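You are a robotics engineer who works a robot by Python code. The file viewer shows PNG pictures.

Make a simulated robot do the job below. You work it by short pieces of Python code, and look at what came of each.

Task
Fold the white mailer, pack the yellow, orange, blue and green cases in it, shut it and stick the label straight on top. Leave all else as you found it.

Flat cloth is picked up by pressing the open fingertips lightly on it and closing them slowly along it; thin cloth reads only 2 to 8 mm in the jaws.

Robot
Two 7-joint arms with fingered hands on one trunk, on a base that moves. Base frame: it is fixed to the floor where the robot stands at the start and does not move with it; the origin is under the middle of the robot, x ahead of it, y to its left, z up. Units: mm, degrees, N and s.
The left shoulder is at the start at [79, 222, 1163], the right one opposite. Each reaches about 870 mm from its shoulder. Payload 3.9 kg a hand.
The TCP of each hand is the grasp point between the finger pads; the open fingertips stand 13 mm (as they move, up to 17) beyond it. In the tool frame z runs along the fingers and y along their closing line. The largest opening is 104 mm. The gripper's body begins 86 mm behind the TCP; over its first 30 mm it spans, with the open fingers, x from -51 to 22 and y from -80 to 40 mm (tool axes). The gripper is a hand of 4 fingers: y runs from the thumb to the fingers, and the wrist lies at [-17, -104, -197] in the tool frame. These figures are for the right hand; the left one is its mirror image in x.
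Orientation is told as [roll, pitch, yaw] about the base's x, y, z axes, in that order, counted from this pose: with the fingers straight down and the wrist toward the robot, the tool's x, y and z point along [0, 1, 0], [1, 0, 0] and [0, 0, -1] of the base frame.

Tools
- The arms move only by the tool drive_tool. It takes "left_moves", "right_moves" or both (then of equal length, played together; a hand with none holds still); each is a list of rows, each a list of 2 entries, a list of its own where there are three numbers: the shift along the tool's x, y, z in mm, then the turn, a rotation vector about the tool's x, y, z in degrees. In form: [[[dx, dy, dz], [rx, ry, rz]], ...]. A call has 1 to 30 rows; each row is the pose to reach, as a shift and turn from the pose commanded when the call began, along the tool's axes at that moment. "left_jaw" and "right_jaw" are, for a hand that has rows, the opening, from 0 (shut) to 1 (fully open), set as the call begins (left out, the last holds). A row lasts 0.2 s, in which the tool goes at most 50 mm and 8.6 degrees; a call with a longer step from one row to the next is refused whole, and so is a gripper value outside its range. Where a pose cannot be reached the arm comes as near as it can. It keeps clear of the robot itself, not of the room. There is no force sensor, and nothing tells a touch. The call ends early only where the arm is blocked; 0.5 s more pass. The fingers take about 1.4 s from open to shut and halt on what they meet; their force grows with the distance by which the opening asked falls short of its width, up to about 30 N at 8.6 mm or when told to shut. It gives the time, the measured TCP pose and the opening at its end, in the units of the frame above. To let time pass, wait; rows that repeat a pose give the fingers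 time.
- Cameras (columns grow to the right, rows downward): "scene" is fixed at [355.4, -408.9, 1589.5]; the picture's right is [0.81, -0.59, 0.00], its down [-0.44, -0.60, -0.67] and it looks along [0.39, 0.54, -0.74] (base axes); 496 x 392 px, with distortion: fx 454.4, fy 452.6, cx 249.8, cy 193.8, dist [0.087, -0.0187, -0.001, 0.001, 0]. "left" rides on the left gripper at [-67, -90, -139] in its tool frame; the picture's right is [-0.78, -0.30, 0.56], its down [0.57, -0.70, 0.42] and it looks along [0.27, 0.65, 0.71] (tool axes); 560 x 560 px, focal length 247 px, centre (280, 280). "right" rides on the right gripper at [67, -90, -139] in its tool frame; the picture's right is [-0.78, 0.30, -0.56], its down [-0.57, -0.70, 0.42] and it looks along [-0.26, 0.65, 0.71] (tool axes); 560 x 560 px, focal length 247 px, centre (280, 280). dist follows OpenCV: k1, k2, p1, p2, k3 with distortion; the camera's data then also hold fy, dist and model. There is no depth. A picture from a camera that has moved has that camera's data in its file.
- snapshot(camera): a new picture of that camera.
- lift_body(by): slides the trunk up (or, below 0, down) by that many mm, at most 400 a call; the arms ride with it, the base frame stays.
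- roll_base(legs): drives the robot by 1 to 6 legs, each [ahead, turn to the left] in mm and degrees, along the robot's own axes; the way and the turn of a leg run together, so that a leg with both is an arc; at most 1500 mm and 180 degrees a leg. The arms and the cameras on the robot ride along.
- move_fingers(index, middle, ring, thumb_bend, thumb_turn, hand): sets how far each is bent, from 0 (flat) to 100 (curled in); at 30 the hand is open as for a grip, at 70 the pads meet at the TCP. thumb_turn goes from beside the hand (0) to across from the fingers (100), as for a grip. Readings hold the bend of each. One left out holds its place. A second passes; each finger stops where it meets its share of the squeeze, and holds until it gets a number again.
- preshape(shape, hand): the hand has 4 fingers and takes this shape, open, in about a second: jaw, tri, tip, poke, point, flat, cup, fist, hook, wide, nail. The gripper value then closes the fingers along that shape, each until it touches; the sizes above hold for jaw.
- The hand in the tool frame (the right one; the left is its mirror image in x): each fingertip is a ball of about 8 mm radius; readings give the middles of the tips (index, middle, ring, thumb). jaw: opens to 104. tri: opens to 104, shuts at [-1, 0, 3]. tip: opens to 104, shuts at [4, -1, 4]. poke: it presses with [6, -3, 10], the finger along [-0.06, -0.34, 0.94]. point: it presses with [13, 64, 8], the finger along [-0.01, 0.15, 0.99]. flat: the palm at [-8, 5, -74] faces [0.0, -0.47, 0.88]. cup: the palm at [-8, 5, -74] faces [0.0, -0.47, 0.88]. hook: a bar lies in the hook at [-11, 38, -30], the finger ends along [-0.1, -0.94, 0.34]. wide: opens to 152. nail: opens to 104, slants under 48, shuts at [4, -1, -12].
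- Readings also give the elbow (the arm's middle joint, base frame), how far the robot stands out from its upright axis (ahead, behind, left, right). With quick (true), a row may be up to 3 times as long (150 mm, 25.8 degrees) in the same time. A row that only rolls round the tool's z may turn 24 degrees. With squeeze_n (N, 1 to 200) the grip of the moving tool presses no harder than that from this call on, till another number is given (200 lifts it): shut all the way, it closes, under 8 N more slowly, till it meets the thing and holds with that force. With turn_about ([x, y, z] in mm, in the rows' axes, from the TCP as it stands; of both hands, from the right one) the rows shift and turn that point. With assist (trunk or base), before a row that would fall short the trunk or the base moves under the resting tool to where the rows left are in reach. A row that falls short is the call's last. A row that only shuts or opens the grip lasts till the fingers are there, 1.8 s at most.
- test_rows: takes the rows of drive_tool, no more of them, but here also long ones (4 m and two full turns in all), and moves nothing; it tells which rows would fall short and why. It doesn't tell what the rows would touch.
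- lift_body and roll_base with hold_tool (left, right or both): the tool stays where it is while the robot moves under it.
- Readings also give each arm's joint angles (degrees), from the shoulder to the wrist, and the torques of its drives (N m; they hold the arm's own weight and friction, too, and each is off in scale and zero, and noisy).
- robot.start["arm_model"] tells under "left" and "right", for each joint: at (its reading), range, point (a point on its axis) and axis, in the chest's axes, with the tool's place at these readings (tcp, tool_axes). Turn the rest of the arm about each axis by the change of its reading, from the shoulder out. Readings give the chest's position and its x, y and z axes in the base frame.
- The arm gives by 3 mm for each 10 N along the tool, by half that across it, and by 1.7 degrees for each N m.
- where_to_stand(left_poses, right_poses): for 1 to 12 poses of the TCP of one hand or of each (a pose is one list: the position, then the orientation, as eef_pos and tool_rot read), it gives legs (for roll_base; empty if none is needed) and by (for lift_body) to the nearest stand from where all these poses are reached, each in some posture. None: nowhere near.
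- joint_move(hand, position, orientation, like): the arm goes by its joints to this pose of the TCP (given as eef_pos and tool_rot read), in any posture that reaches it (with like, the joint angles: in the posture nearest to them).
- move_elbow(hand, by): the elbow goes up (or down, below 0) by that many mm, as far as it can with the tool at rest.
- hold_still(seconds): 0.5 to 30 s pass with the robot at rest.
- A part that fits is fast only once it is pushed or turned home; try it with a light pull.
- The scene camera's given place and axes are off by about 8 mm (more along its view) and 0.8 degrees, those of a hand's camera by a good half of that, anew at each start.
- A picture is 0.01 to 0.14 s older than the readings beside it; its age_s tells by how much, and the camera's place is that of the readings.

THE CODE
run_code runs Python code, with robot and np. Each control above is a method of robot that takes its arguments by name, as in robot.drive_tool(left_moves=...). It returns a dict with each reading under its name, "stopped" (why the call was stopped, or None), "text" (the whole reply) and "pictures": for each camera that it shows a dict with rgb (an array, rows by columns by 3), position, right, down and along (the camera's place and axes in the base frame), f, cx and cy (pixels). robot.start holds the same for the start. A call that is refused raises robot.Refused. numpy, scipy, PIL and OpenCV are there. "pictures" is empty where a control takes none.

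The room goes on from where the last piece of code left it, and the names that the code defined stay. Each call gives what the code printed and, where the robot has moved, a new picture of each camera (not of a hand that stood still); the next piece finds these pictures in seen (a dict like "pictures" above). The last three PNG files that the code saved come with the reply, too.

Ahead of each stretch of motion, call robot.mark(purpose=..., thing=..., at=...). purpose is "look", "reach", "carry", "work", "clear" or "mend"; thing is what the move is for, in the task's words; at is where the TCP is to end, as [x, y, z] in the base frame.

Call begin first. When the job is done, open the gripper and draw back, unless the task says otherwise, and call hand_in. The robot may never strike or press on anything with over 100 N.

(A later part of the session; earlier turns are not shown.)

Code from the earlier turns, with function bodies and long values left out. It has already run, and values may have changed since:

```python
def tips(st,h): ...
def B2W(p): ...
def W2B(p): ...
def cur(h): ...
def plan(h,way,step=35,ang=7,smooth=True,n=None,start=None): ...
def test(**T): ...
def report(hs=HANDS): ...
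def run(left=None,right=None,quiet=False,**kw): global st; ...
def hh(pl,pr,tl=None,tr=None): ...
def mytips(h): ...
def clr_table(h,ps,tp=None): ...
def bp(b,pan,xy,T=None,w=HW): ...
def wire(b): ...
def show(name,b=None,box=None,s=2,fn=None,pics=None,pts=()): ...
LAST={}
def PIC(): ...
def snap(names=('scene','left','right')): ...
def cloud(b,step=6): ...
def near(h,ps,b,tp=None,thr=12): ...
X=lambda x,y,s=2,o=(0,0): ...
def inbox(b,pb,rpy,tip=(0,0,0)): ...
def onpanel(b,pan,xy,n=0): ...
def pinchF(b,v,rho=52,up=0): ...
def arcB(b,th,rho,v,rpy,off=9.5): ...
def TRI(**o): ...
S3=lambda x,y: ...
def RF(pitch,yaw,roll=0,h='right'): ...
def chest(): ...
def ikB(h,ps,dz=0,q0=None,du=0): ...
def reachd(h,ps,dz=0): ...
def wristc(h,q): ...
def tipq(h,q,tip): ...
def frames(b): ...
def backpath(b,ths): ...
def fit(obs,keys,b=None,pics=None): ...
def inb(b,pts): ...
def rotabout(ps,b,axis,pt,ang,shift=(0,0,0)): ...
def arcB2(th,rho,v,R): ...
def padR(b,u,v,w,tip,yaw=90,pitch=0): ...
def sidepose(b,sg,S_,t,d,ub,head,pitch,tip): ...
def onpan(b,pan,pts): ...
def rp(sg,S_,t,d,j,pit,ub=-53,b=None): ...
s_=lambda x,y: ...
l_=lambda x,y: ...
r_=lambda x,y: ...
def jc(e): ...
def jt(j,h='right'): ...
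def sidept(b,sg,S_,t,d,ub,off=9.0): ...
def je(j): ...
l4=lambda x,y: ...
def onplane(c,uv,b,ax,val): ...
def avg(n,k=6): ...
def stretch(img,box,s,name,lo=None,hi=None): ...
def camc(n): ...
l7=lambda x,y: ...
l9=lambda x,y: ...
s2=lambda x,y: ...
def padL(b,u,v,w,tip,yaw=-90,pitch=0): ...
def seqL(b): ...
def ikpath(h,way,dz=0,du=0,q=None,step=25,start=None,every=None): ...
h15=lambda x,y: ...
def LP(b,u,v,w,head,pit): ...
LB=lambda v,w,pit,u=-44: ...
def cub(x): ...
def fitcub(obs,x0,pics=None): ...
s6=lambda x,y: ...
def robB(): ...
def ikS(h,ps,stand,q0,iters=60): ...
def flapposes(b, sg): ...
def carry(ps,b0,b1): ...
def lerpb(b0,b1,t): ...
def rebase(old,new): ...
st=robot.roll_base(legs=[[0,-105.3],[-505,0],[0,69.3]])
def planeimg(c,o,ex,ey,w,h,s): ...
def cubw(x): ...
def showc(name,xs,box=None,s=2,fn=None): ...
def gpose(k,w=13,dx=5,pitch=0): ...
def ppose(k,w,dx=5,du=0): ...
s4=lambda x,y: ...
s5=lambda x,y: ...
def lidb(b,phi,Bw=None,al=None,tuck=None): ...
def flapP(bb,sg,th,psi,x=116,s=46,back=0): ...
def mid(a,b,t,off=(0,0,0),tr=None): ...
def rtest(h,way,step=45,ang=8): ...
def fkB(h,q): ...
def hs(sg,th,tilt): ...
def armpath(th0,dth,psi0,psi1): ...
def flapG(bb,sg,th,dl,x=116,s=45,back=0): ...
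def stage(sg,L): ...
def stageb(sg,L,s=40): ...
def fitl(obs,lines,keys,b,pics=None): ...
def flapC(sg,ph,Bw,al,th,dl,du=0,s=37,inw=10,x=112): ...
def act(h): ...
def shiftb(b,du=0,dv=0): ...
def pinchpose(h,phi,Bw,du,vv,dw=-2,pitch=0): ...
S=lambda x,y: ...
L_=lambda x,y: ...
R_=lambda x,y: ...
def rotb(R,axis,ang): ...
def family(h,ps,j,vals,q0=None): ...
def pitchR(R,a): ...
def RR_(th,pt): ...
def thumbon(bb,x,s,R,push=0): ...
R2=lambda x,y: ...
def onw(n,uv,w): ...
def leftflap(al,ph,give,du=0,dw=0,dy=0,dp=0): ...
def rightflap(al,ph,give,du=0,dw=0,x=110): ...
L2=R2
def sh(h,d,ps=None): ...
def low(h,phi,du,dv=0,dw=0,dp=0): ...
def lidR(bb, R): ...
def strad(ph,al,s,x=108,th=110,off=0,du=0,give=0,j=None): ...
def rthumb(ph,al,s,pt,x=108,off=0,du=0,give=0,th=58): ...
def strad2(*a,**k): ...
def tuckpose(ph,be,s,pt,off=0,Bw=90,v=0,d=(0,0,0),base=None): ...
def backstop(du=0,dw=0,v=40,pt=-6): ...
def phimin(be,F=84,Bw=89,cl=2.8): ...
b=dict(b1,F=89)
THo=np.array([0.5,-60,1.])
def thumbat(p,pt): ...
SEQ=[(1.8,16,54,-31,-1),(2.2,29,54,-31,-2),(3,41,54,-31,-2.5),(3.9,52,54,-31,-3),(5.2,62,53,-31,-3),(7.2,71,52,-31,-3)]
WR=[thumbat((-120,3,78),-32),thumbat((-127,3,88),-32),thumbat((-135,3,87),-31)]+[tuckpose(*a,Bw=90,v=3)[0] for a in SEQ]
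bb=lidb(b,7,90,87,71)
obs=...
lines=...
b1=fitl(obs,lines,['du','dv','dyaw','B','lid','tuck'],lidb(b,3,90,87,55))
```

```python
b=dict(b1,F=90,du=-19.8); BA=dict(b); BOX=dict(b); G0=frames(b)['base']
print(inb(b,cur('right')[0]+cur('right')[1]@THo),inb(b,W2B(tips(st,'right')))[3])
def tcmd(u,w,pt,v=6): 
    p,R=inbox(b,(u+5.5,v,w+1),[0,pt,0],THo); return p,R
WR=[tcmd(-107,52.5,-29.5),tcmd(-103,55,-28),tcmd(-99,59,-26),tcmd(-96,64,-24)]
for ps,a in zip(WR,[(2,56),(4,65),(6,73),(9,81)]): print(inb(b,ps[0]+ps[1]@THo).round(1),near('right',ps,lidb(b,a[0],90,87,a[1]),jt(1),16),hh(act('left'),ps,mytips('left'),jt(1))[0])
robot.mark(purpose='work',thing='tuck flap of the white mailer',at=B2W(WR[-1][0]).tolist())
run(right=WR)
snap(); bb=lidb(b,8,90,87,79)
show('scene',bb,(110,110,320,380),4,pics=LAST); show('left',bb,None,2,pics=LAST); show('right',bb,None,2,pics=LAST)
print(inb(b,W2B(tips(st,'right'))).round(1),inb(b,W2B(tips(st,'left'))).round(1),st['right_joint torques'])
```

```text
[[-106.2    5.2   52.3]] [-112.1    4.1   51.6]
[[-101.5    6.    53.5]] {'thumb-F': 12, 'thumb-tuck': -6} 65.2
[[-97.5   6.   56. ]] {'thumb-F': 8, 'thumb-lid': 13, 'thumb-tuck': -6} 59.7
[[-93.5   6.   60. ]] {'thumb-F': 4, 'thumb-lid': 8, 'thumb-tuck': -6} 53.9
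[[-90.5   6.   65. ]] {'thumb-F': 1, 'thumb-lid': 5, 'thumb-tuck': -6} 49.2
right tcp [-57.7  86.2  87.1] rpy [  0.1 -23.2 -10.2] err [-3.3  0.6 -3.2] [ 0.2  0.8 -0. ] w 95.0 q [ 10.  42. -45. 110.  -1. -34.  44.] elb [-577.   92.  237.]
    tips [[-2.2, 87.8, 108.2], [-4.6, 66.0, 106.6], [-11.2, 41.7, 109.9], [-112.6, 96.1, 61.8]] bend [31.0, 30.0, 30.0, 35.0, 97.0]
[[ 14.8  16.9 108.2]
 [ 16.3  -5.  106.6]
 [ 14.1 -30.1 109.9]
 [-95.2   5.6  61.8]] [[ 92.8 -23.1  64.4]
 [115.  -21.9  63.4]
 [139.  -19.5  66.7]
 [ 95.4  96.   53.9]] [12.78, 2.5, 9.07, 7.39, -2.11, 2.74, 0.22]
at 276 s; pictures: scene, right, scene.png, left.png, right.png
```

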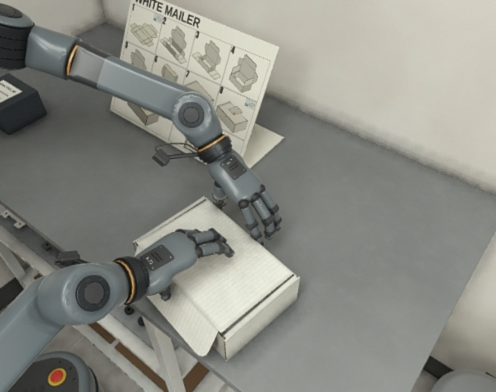

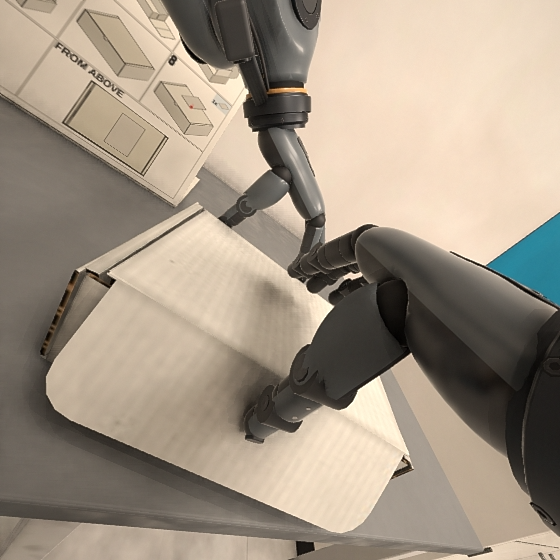

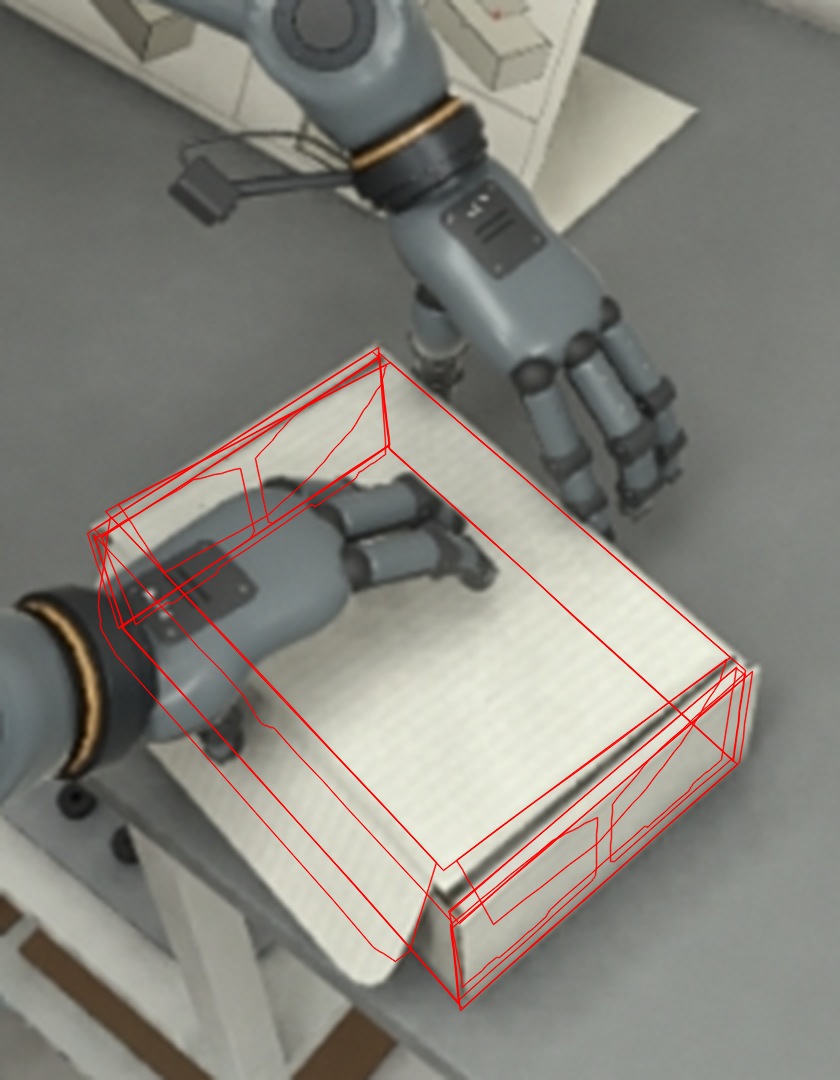

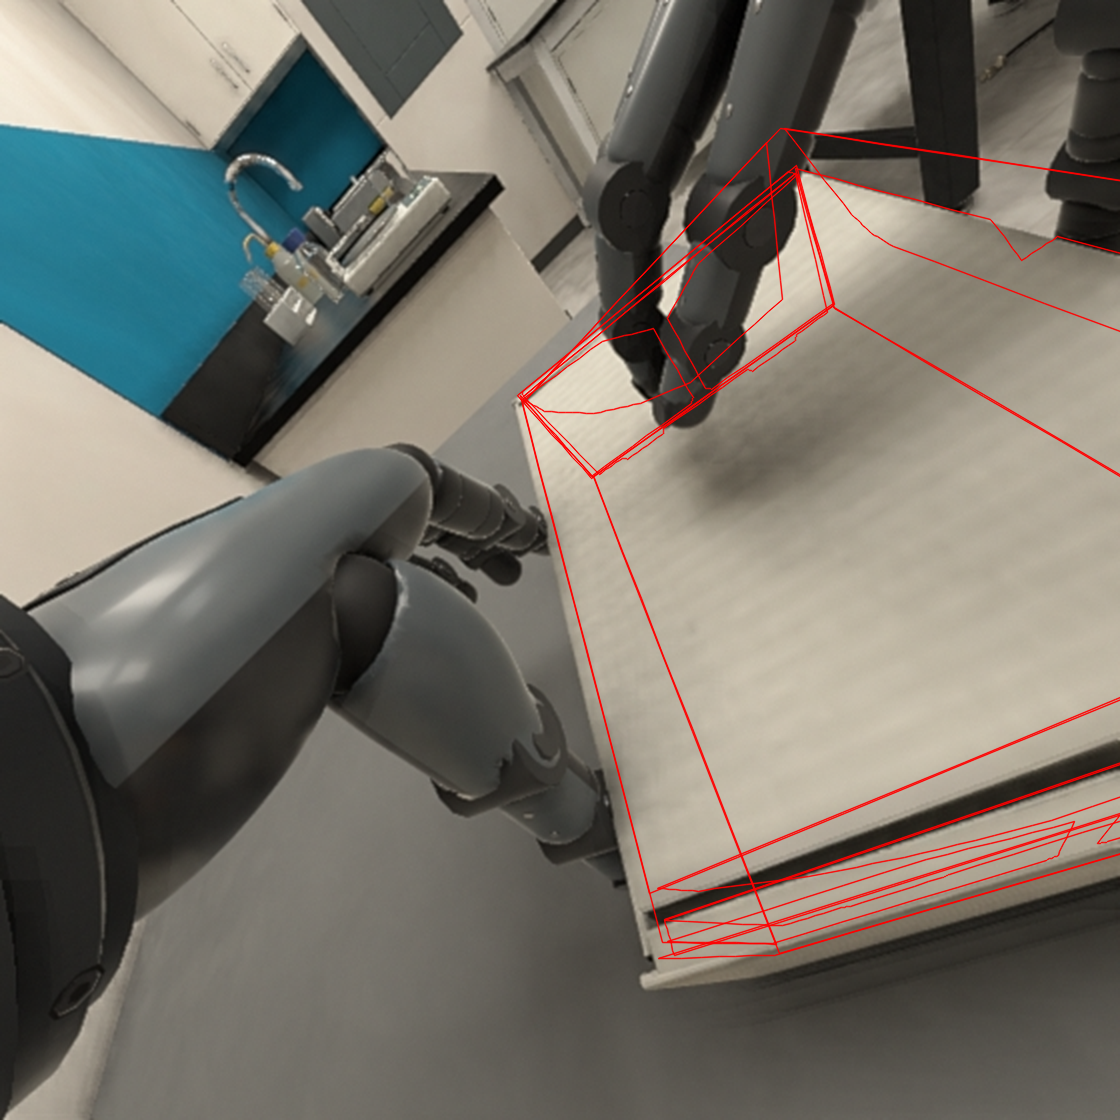

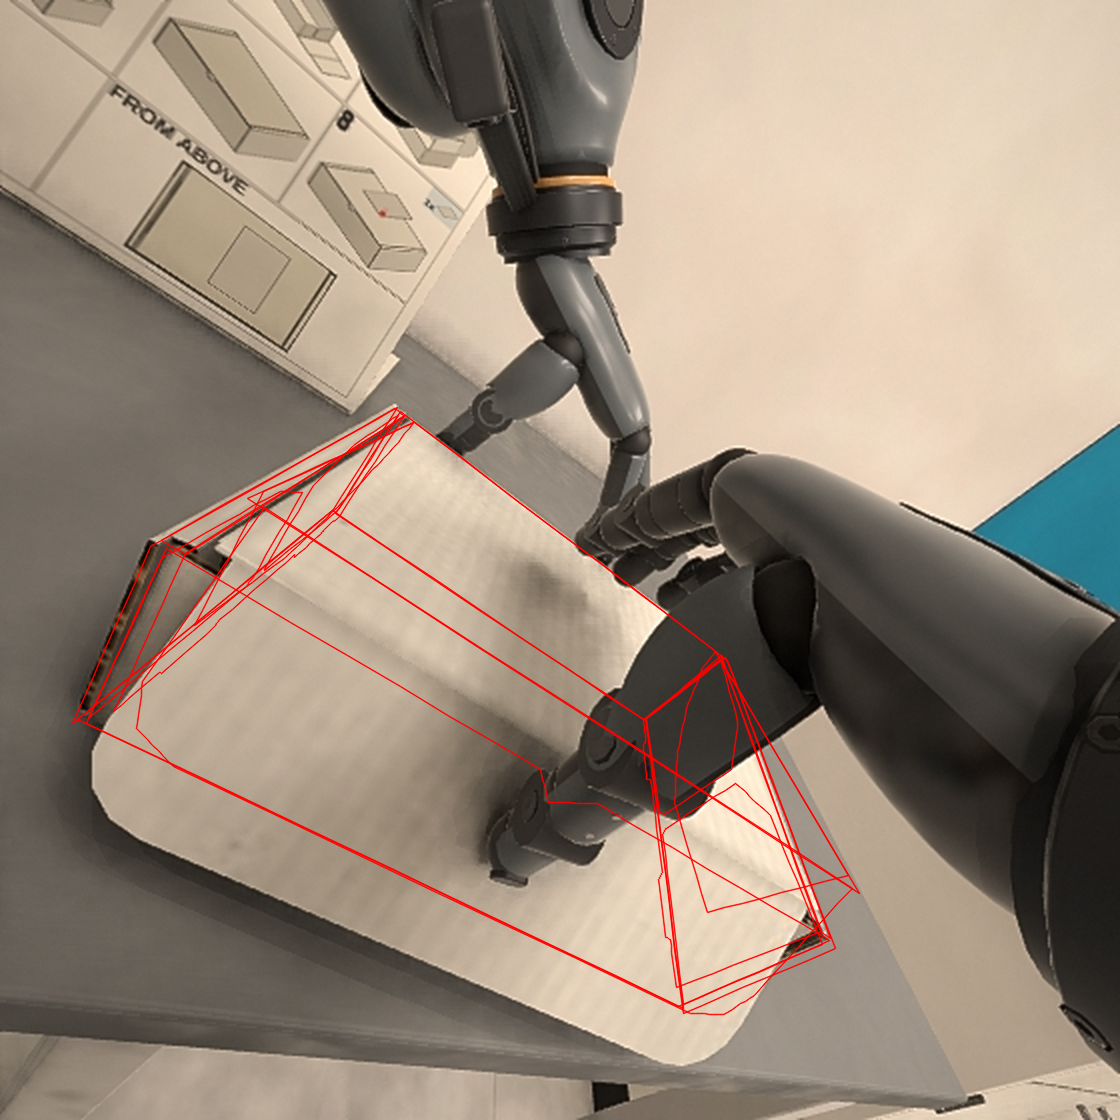

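```python
def tc(u,w,pt,v=6): return inbox(b,(u,v,w),[0,pt,0],THo)
WR=[tc(-101,61,-27),tc(-111,53,-31),tc(-113,44,-34),tc(-104,41,-35),tc(-96,41,-35),tc(-90,42,-35),tc(-86,44,-35)]
for ps,a in zip(WR,[(2,55),(2,45),(2,50),(2,60),(3,70),(5,78),(6,83)]): print(inb(b,ps[0]+ps[1]@THo).round(1),near('right',ps,lidb(b,a[0],90,87,a[1]),jt(1),16),clr_table('right',ps),hh(act('left'),ps,mytips('left'),jt(1))[0])
test(right=WR)
robot.mark(purpose='work',thing='tuck flap of the white mailer',at=B2W(WR[-1][0]).tolist())
run(right=WR)
snap(); bb=lidb(b,6,90,87,83)
show('scene',bb,(110,110,320,380),4,pics=LAST); show('left',bb,None,2,pics=LAST); show('right',bb,None,2,pics=LAST)
print(inb(b,W2B(tips(st,'right'))).round(1),inb(b,W2B(tips(st,'left'))).round(1),st['right_joint torques'])
```

```text
[[-101.    6.   61.]] {'thumb-F': 11, 'thumb-lid': 16, 'thumb-tuck': -2} (53.0, 'thumb') 65.3
[[-111.    6.   53.]] {'thumb-tuck': -7} (45.0, 'thumb') 79.1
[[-113.    6.   44.]] {'thumb-tuck': -8} (36.0, 'thumb') 84.4
[[-104.    6.   41.]] {'thumb-F': 14, 'thumb-tuck': -8} (33.0, 'thumb') 76.6
[[-96.   6.  41.]] {'thumb-F': 6, 'thumb-tuck': -8} (33.0, 'thumb') 68.7
[[-90.   6.  42.]] {'thumb-F': 0, 'thumb-lid': 11, 'thumb-tuck': -7} (34.0, 'thumb') 62.6
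[[-86.   6.  44.]] {'thumb-F': -4, 'thumb-lid': 8, 'thumb-tuck': -7} (36.0, 'thumb') 58.6
every row is in reach
right fingertips at the last pose, as now bent (base frame): [[575.0, 1.0, 962.0], [578.0, -22.0, 961.0], [578.0, -46.0, 964.0], [478.0, -21.0, 895.0]]
right tcp [-62.6  88.1  82.2] rpy [ -0.1 -32.8 -10.1] err [-6.9  2.3  3. ] [ 0.3  2.2 -0. ] w 101.8 q [  0.  34. -38. 106. -14. -20.  44.] elb [-598.  142.  211.]
    tips [[-11.3, 90.6, 112.0], [-13.4, 68.7, 110.7], [-20.6, 44.5, 113.7], [-119.0, 97.9, 46.9]] bend [31.0, 30.0, 30.0, 29.0, 97.0]
[[   5.4   18.   112. ]
 [   7.2   -3.9  110.7]
 [   4.4  -29.   113.7]
 [-101.9    6.2   46.9]] [[ 92.6 -21.3  68.1]
 [114.9 -20.2  67.1]
 [138.9 -17.8  70.5]
 [ 94.5 104.7  61. ]] [8.61, 1.39, 2.54, 3.89, -0.33, 1.27, 0.04]
at 279 s; pictures: scene, right, scene.png, left.png, right.png
```

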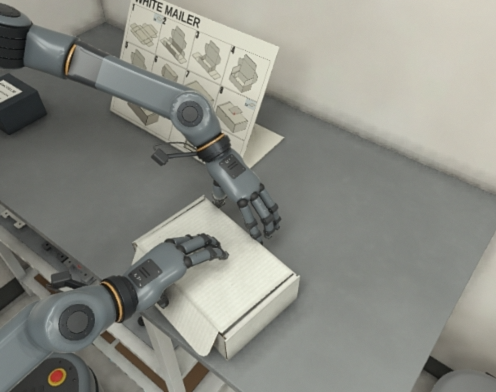

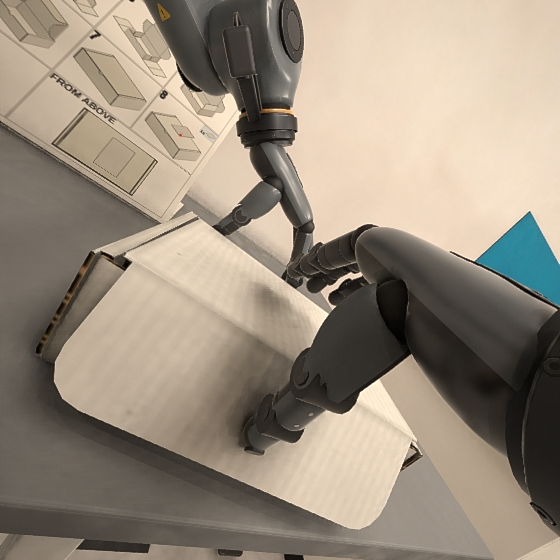

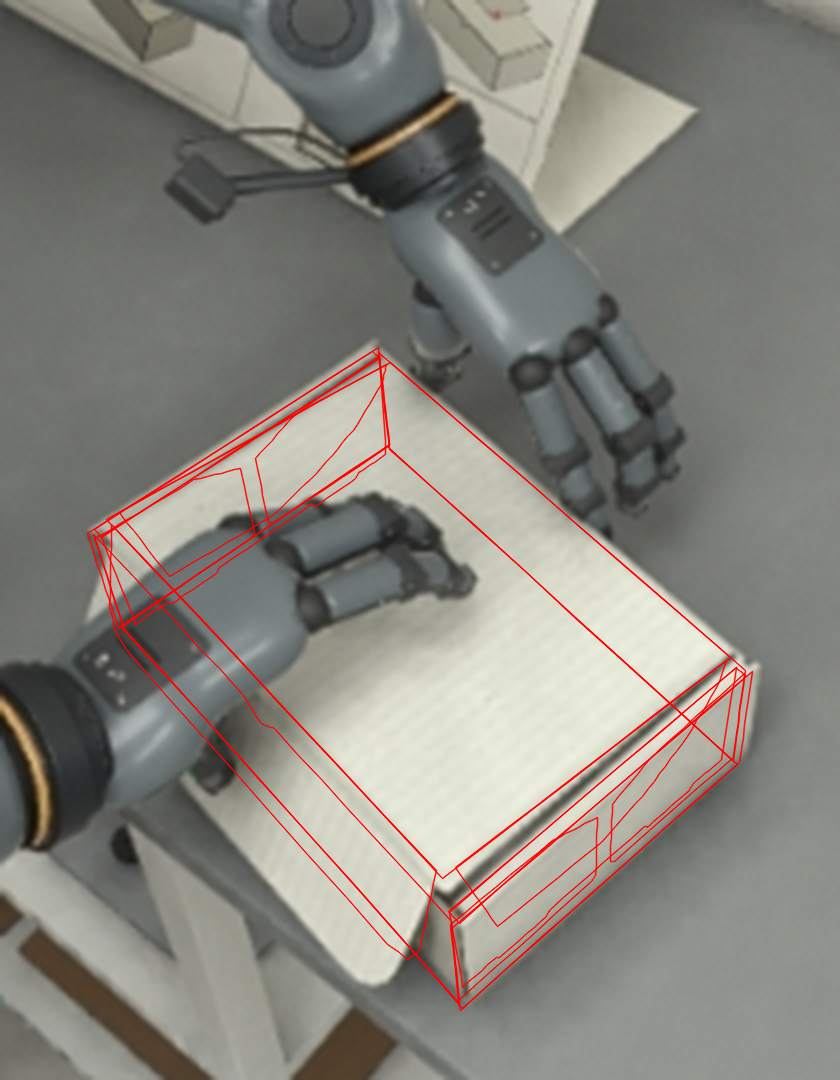

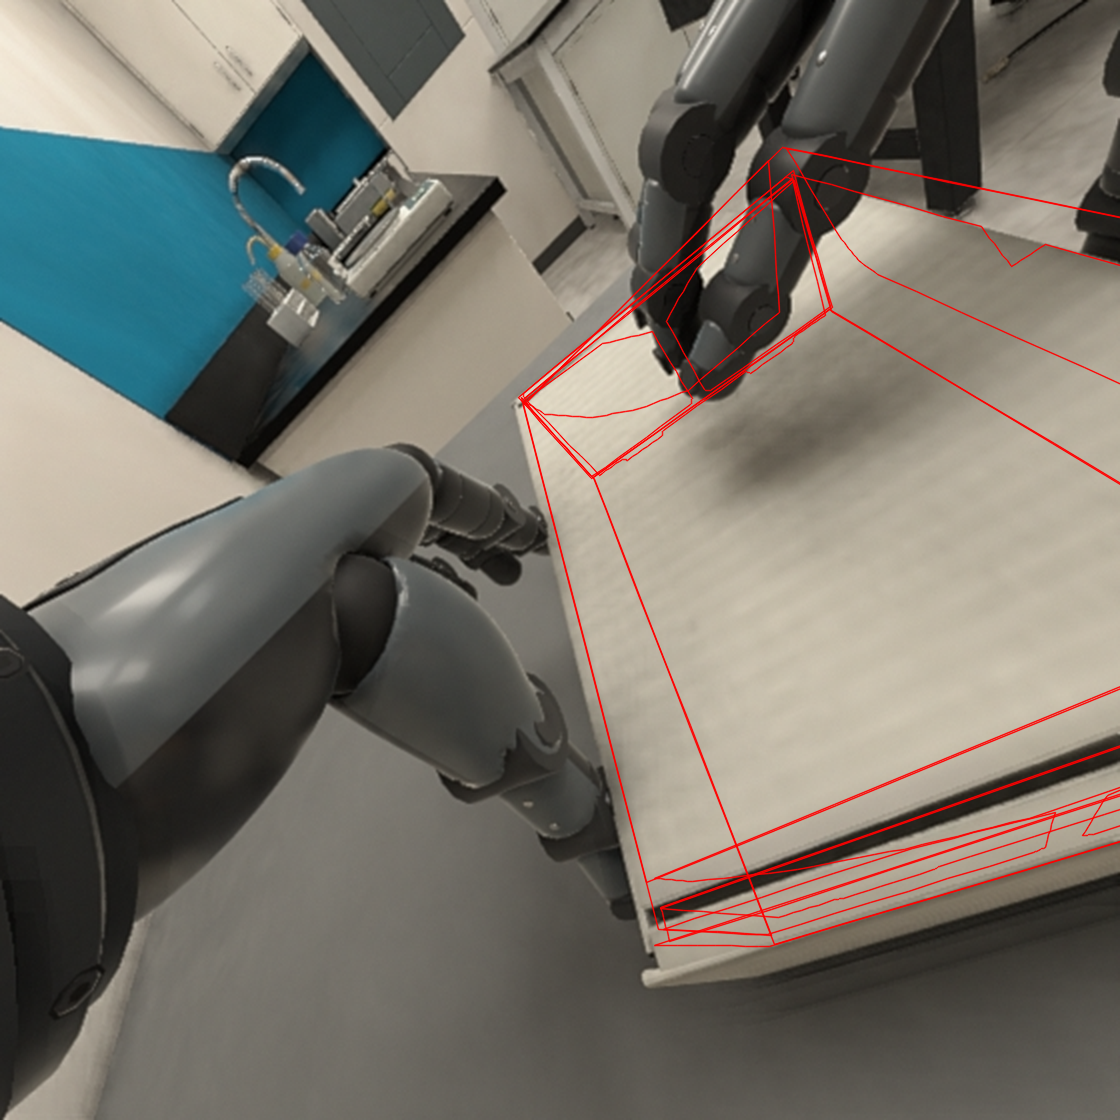

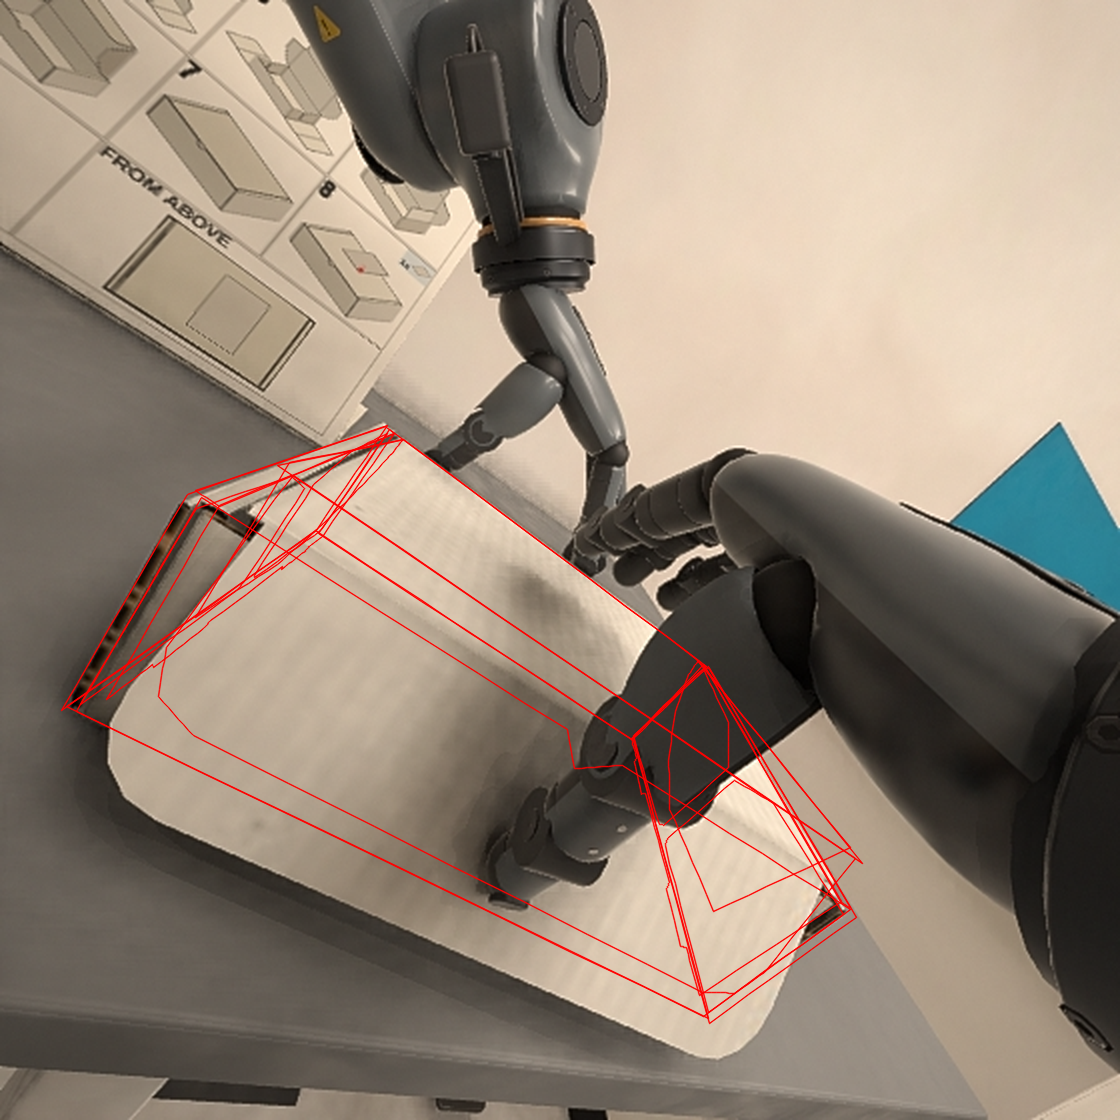

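```python
report(['left'])
WR=[tc(-102,48,-35),tc(-119,52,-34),tc(-131,68,-32),tc(-134,90,-29),tc(-130,118,-25),tc(-122,146,-22),tc(-112,170,-20)]
test(right=WR)
robot.mark(purpose='mend',thing='tuck flap of the white mailer',at=B2W(WR[-1][0]).tolist())
run(right=WR)
snap(); bb=lidb(b,15,90,87,20)
show('scene',bb,(110,110,320,380),4,pics=LAST); show('left',bb,None,2,pics=LAST); show('right',bb,None,2,pics=LAST)
print(inb(b,W2B(tips(st,'right'))).round(1),inb(b,W2B(tips(st,'left'))).round(1),st['right_joint torques'])
```

```text
left tcp [85.1 94.2 64.8] rpy [  0.3  -6.2 -95.9] err [6.5 1.4 2.8] [-0.2 -0.3  0.6] w 100.0 q [ 57.  28. -66.  46. -73.  37. 126.] elb [ -6. 524. 336.]
    tips [[67.6, 36.4, 68.1], [89.8, 33.6, 67.1], [113.8, 31.8, 70.5], [91.7, 160.2, 61.0]] bend [30.0, 30.0, 30.0, 7.0, 98.0]
every row is in reach
right fingertips at the last pose, as now bent (base frame): [[562.0, -1.0, 1060.0], [565.0, -23.0, 1059.0], [566.0, -47.0, 1062.0], [446.0, -25.0, 1021.0]]
right tcp [-75.   86.4 188.2] rpy [  0.5 -19.9 -10.4] err [-1.1 -2.7 -3.3] [ 0.5  0.  -0.1] w 101.8 q [ 18.  54. -42. 127.  15. -48.  45.] elb [-581.   40.  293.]
    tips [[-18.5, 87.7, 206.2], [-20.9, 65.9, 204.3], [-27.4, 41.5, 207.7], [-130.3, 97.4, 167.1]] bend [31.0, 30.0, 30.0, 34.0, 98.0]
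[[  -1.1   13.9  206.2]
 [   0.3   -8.   204.3]
 [  -1.8  -33.1  207.7]
 [-112.9    3.7  167.1]] [[ 85.3 -19.3  61.4]
 [108.8 -23.   61.6]
 [132.8 -20.9  64.9]
 [ 91.3  96.1  52.3]] [9.25, 4.89, 8.73, 5.24, -1.79, 1.12, 0.08]
at 283 s; pictures: scene, right, left, scene.png, left.png, right.png
```

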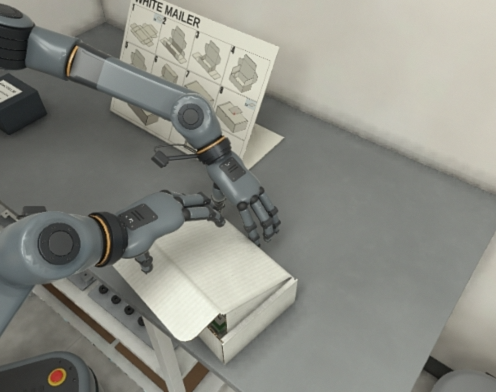

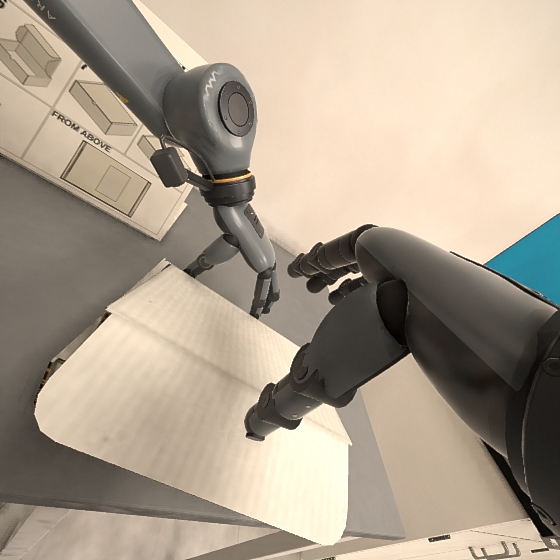

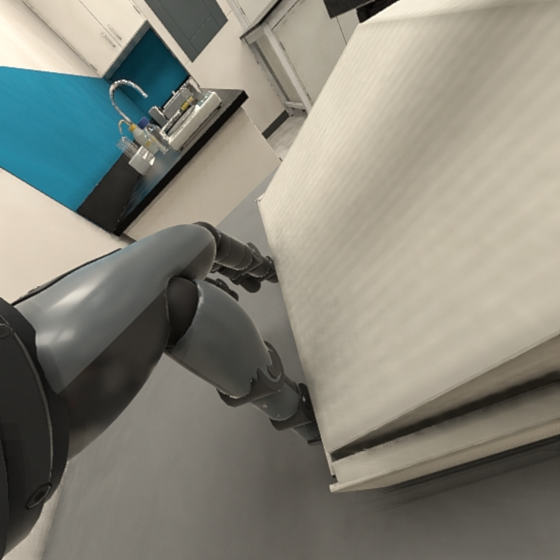

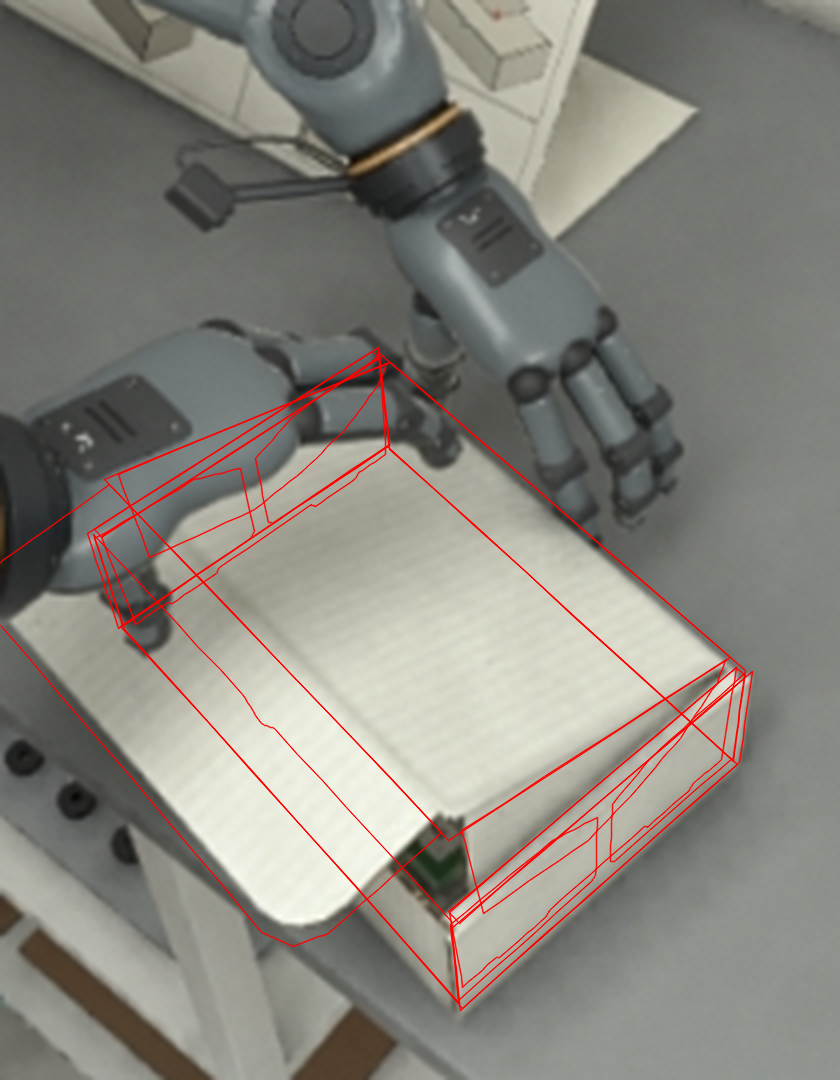

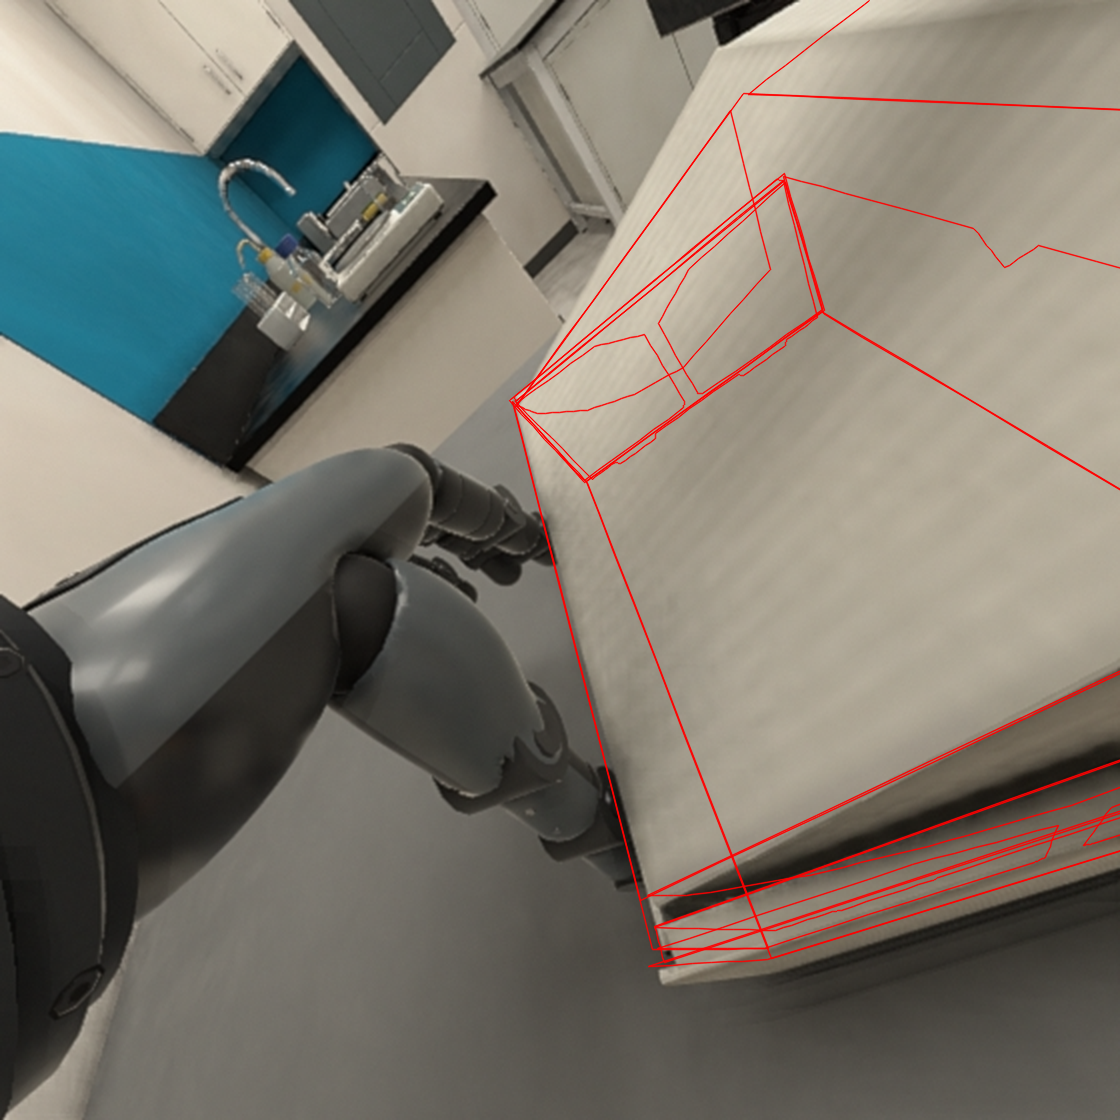

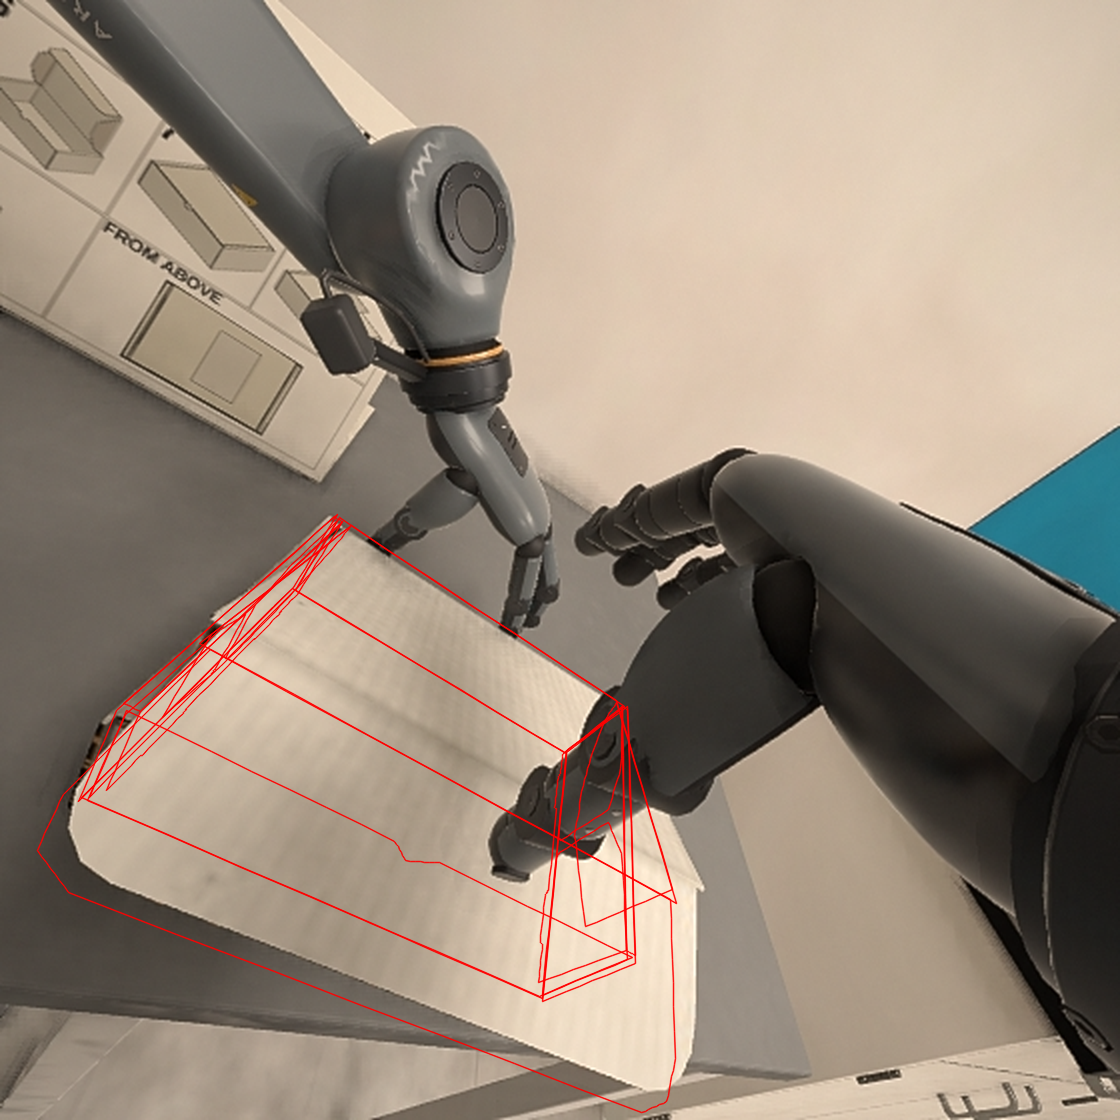

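```python
avg('scene',5); avg('right',3)
obs=[('scene','lid',(315,-114),S(447,818)),('scene','SR',(82.5,-201),S(750,680)),('scene','SR',(-82.5,-201),S(452,920)),('scene','SR',(-82.5,-125.2),S(458,1008)),
('left','SL',(82.5,201),L2(662,978)),('left','lid',(156.5,-114),L2(518,402)),('left','lid',(315,-114),L2(718,48)),('right','SL',(82.5,201),R2(331,517)),('right','SL',(-82.5,201),R2(107,720)),('right','lid',(315,114),R2(212,617)),('right','lid',(315,-114),R2(705,890))]
def tl_(Lt): return [('right','tuck',(315+Lt,90),(315+Lt,-90),R2(200,920)),('right','tuck',(315+Lt,90),(315+Lt,-90),R2(600,1073)),('scene','tuck',(315+Lt,90),(315+Lt,-90),S(120,750)),('scene','tuck',(315,-110),(368,-110),S(350,897)),('right','tuck',(315,110),(368,110),R2(140,712)),('right','tuck',(315,-110),(368,-110),R2(694,1000))]
for Lt in (62,65,68): b1=fitl(obs,tl_(Lt),['du','dv','dyaw','B','lid','tuck'],dict(lidb(b,19,90,87,28),F=85))
b1=fitl(obs,tl_(65),['du','dv','dyaw','B','lid','tuck'],dict(lidb(b,19,90,87,28),F=85))
show('scene',b1,(110,180,320,380),5,pics=LAST); show('right',b1,(10,230,400,560),3,pics=LAST)
print(onpan(b1,'tuck',W2B(tips(st,'right'))).round(1)-[315,0,0]); print(inb(b1,W2B(tips(st,'left'))).round(1))
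```

```text
{'du': -20.6, 'dv': 74.8, 'dyaw': -9.1, 'B': 95.3, 'lid': 63.5, 'tuck': 35.6} phi 21.2 res [ 0.6  3.8  1.8  1.3  2.2  2.4  5.4  1.9  1.6  5.6  1.4  9.8 10.2  3.2  1.2  0.1  0.4]
{'du': -20.6, 'dv': 74.8, 'dyaw': -9.1, 'B': 95.1, 'lid': 63.7, 'tuck': 35.5} phi 21.2 res [0.4 3.8 1.8 1.2 2.1 2.3 5.  1.9 1.6 5.  1.2 2.8 4.7 1.3 1.2 0.2 0.3]
{'du': -20.9, 'dv': 74.7, 'dyaw': -9.3, 'B': 93.7, 'lid': 65.0, 'tuck': 35.3} phi 21.4 res [0.6 3.3 1.9 0.9 2.7 1.7 3.3 1.7 1.8 1.6 1.6 0.1 1.6 0.4 0.9 0.7 0.1]
{'du': -20.6, 'dv': 74.8, 'dyaw': -9.1, 'B': 95.1, 'lid': 63.7, 'tuck': 35.5} phi 21.2 res [0.4 3.8 1.8 1.2 2.1 2.3 5.  1.9 1.6 5.  1.2 2.8 4.7 1.3 1.2 0.2 0.3]
[[-89.1  13.1 -51.7]
 [-89.6  -8.8 -49.6]
 [-88.  -33.9 -53.4]
 [ 29.    5.  -41.3]]
[[ 85.9 -21.7  61.4]
 [109.3 -25.9  61.6]
 [133.3 -24.2  64.9]
 [ 94.   93.6  52.3]]
at 283 s; pictures: scene.png, right.png
```

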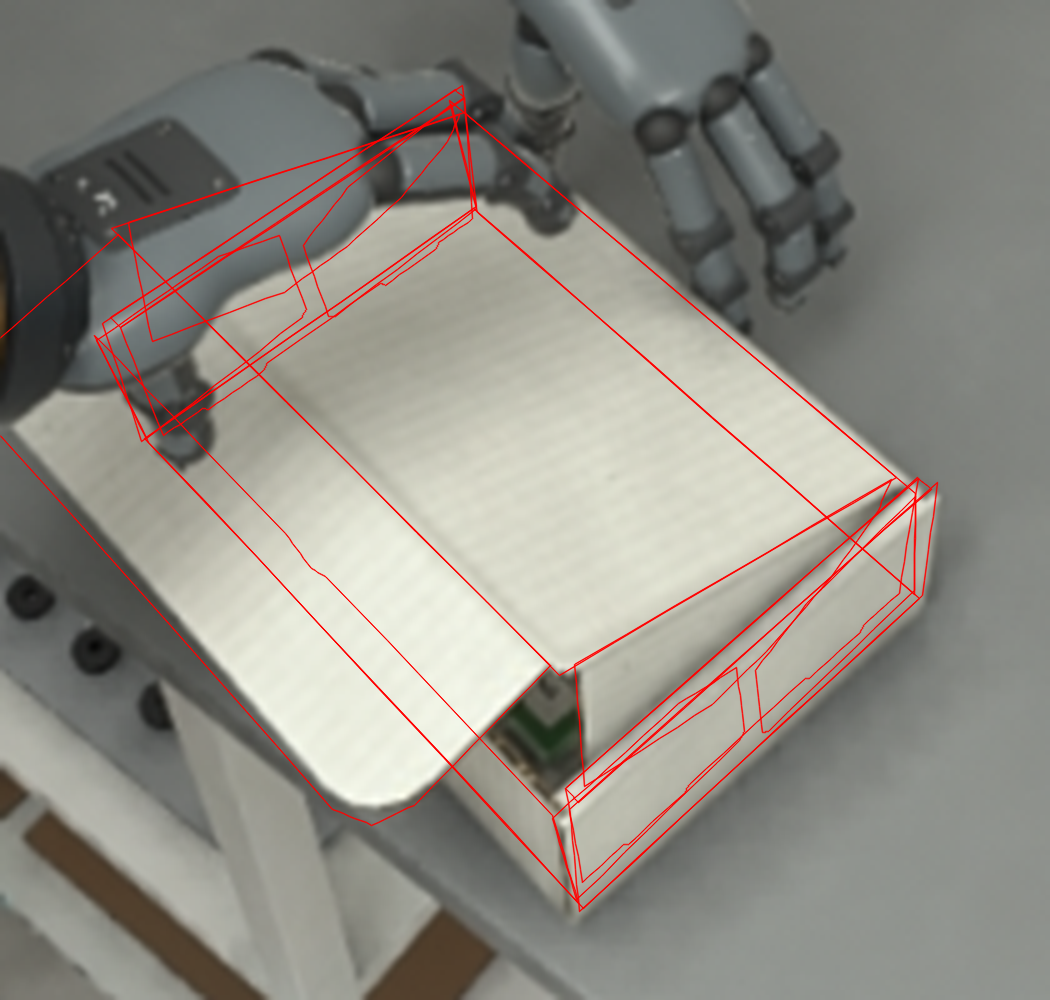

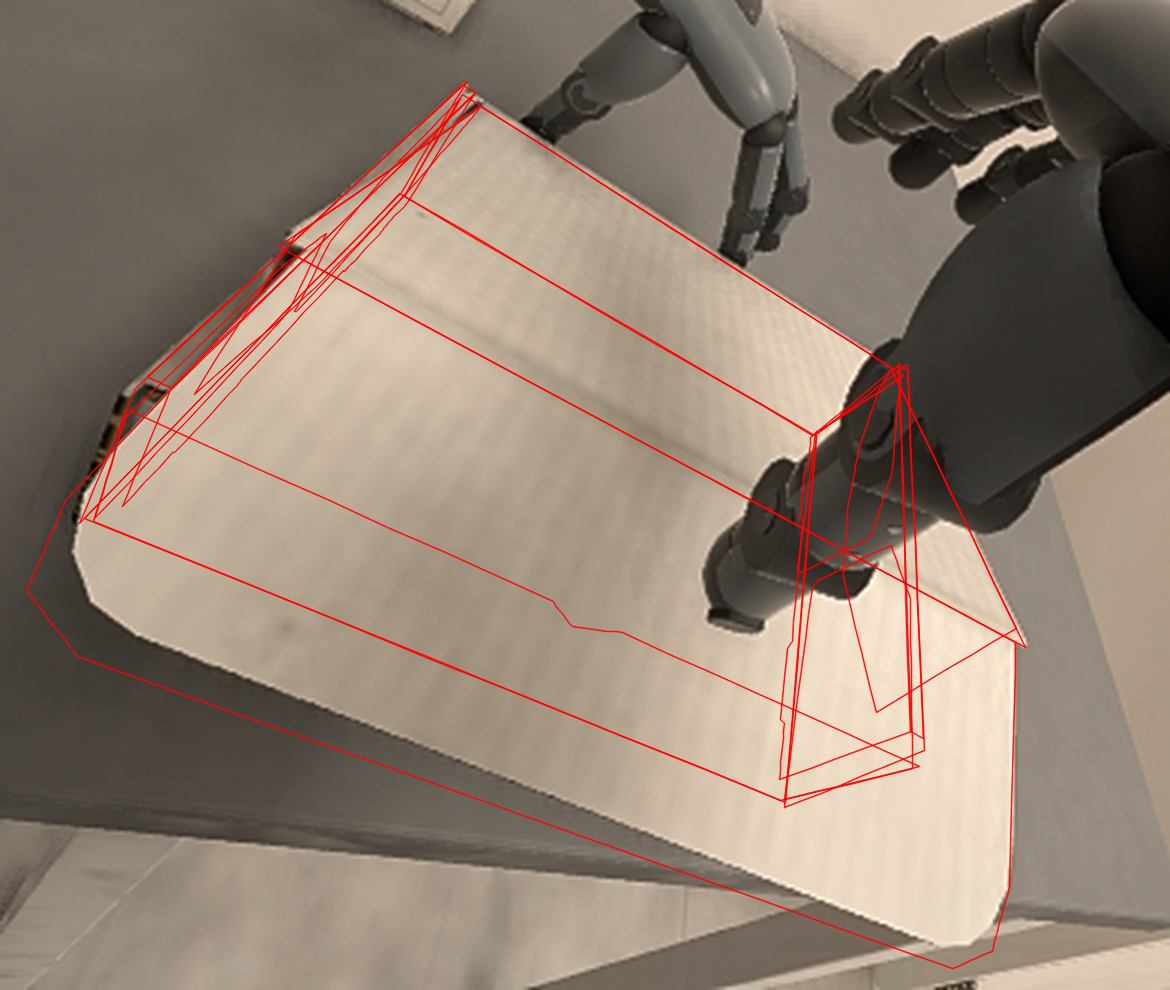

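```python
b=dict(b1,du=-20.6,dyaw=-9.4); BA=dict(b); BOX=dict(b); G0=frames(b)['base']
SEQ=[(21.3,35,60,-11,9,94),(21.3,35,59.5,-10,1,94),(22,45,58,-11,-1.5,93),(22.5,56,56.5,-12,-3,92),(23,67,55,-13,-4.5,91),(23.3,78,53,-15,-5,90),(23.6,88,52,-16,-6,90)]
SEQ2=[(25,95,50,-16,-8,90),(28,100,49,-15,-7,90),(31,103,48,-14,-5,90)]
WR=[tuckpose(*a,v=5)[0] for a in SEQ]; WR2=[tuckpose(*a,v=5)[0] for a in SEQ2]
for ps,a in zip(WR+WR2,SEQ+SEQ2): print(inb(b,ps[0]+ps[1]@THo).round(1),near('right',ps,lidb(b,a[0],90,87,a[1]),jt(1),16),hh(act('left'),ps,mytips('left'),jt(1)))
tr=plan('right',WR[:1],step=22,ang=5)+WR[1:]
test(right=tr+WR2)
robot.mark(purpose='work',thing='tuck flap of the white mailer',at=B2W(WR[-1][0]).tolist())
run(right=tr)
snap(); bb=lidb(b,22,90,87,86)
show('scene',bb,(110,180,320,380),5,pics=LAST); show('left',bb,None,2,pics=LAST); show('right',bb,None,2,pics=LAST)
print(inb(b,W2B(tips(st,'right'))).round(1),inb(b,W2B(tips(st,'left'))).round(1),st['right_joint torques'])
```

```text
[[-134.6    5.   137.3]] {'thumb-tuck': 11} (np.float64(84.7), 'idx', 'idx')
[[-132.2    5.   129.6]] {'thumb-tuck': 3} (np.float64(80.6), 'idx', 'idx')
[[-126.3    5.   120.1]] {'thumb-tuck': 1} (np.float64(74.7), 'idx', 'idx')
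[[-118.7    5.   111. ]] {'mid-lid': 12, 'ring-lid': 16, 'idx-lid': 13, 'thumb-tuck': -1} (np.float64(67.5), 'idx', 'idx')
[[-109.1    5.   103.5]] {'mid-lid': 10, 'ring-lid': 13, 'idx-lid': 10, 'thumb-tuck': -3} (np.float64(58.8), 'idx', 'mid')
[[-98.7   5.   98.2]] {'mid-lid': 12, 'ring-lid': 15, 'idx-lid': 13, 'thumb-tuck': -4} (np.float64(49.3), 'idx', 'mid')
[[-89.7   5.   94.3]] {'thumb-F': 10, 'mid-lid': 14, 'thumb-lid': 8, 'idx-lid': 14, 'thumb-tuck': -5} (np.float64(40.7), 'idx', 'mid')
[[-81.    5.   96.7]] {'thumb-F': 13, 'thumb-lid': 1, 'thumb-tuck': -6} (np.float64(32.4), 'idx', 'mid')
[[-76.3   5.  104.8]] {'thumb-lid': -1, 'thumb-tuck': -6} (np.float64(26.7), 'idx', 'idx')
[[-73.8   5.  113.6]] {'thumb-lid': 0, 'thumb-tuck': -4} (np.float64(23.4), 'idx', 'idx')
every row is in reach
right fingertips at the last pose, as now bent (base frame): [[603.0, 4.0, 991.0], [606.0, -19.0, 990.0], [607.0, -43.0, 994.0], [489.0, -21.0, 964.0]]
right tcp [-54.1  83.1 111.7] rpy [  0.3 -15.6  -9.4] err [-2.4 -1.4 -0.1] [0.4 0.3 0. ] w 97.7 q [ 20.  47. -48. 114.  14. -44.  42.] elb [-556.   55.  268.]
    tips [[3.6, 85.1, 125.5], [1.3, 63.3, 123.6], [-4.5, 38.8, 127.1], [-111.7, 92.5, 94.8]] bend [31.0, 30.0, 30.0, 10.0, 97.0]
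[[ 22.2  14.2 125.5]
 [ 23.5  -7.7 123.6]
 [ 21.8 -32.8 127.1]
 [-92.8   2.7  94.8]] [[ 86.6 -23.7  62.8]
 [109.5 -25.3  62. ]
 [133.6 -23.5  65.3]
 [ 94.   94.7  52.5]] [10.36, 4.79, 8.58, 5.97, -1.81, 1.39, 0.11]
at 286 s; pictures: scene, right, scene.png, left.png, right.png
```

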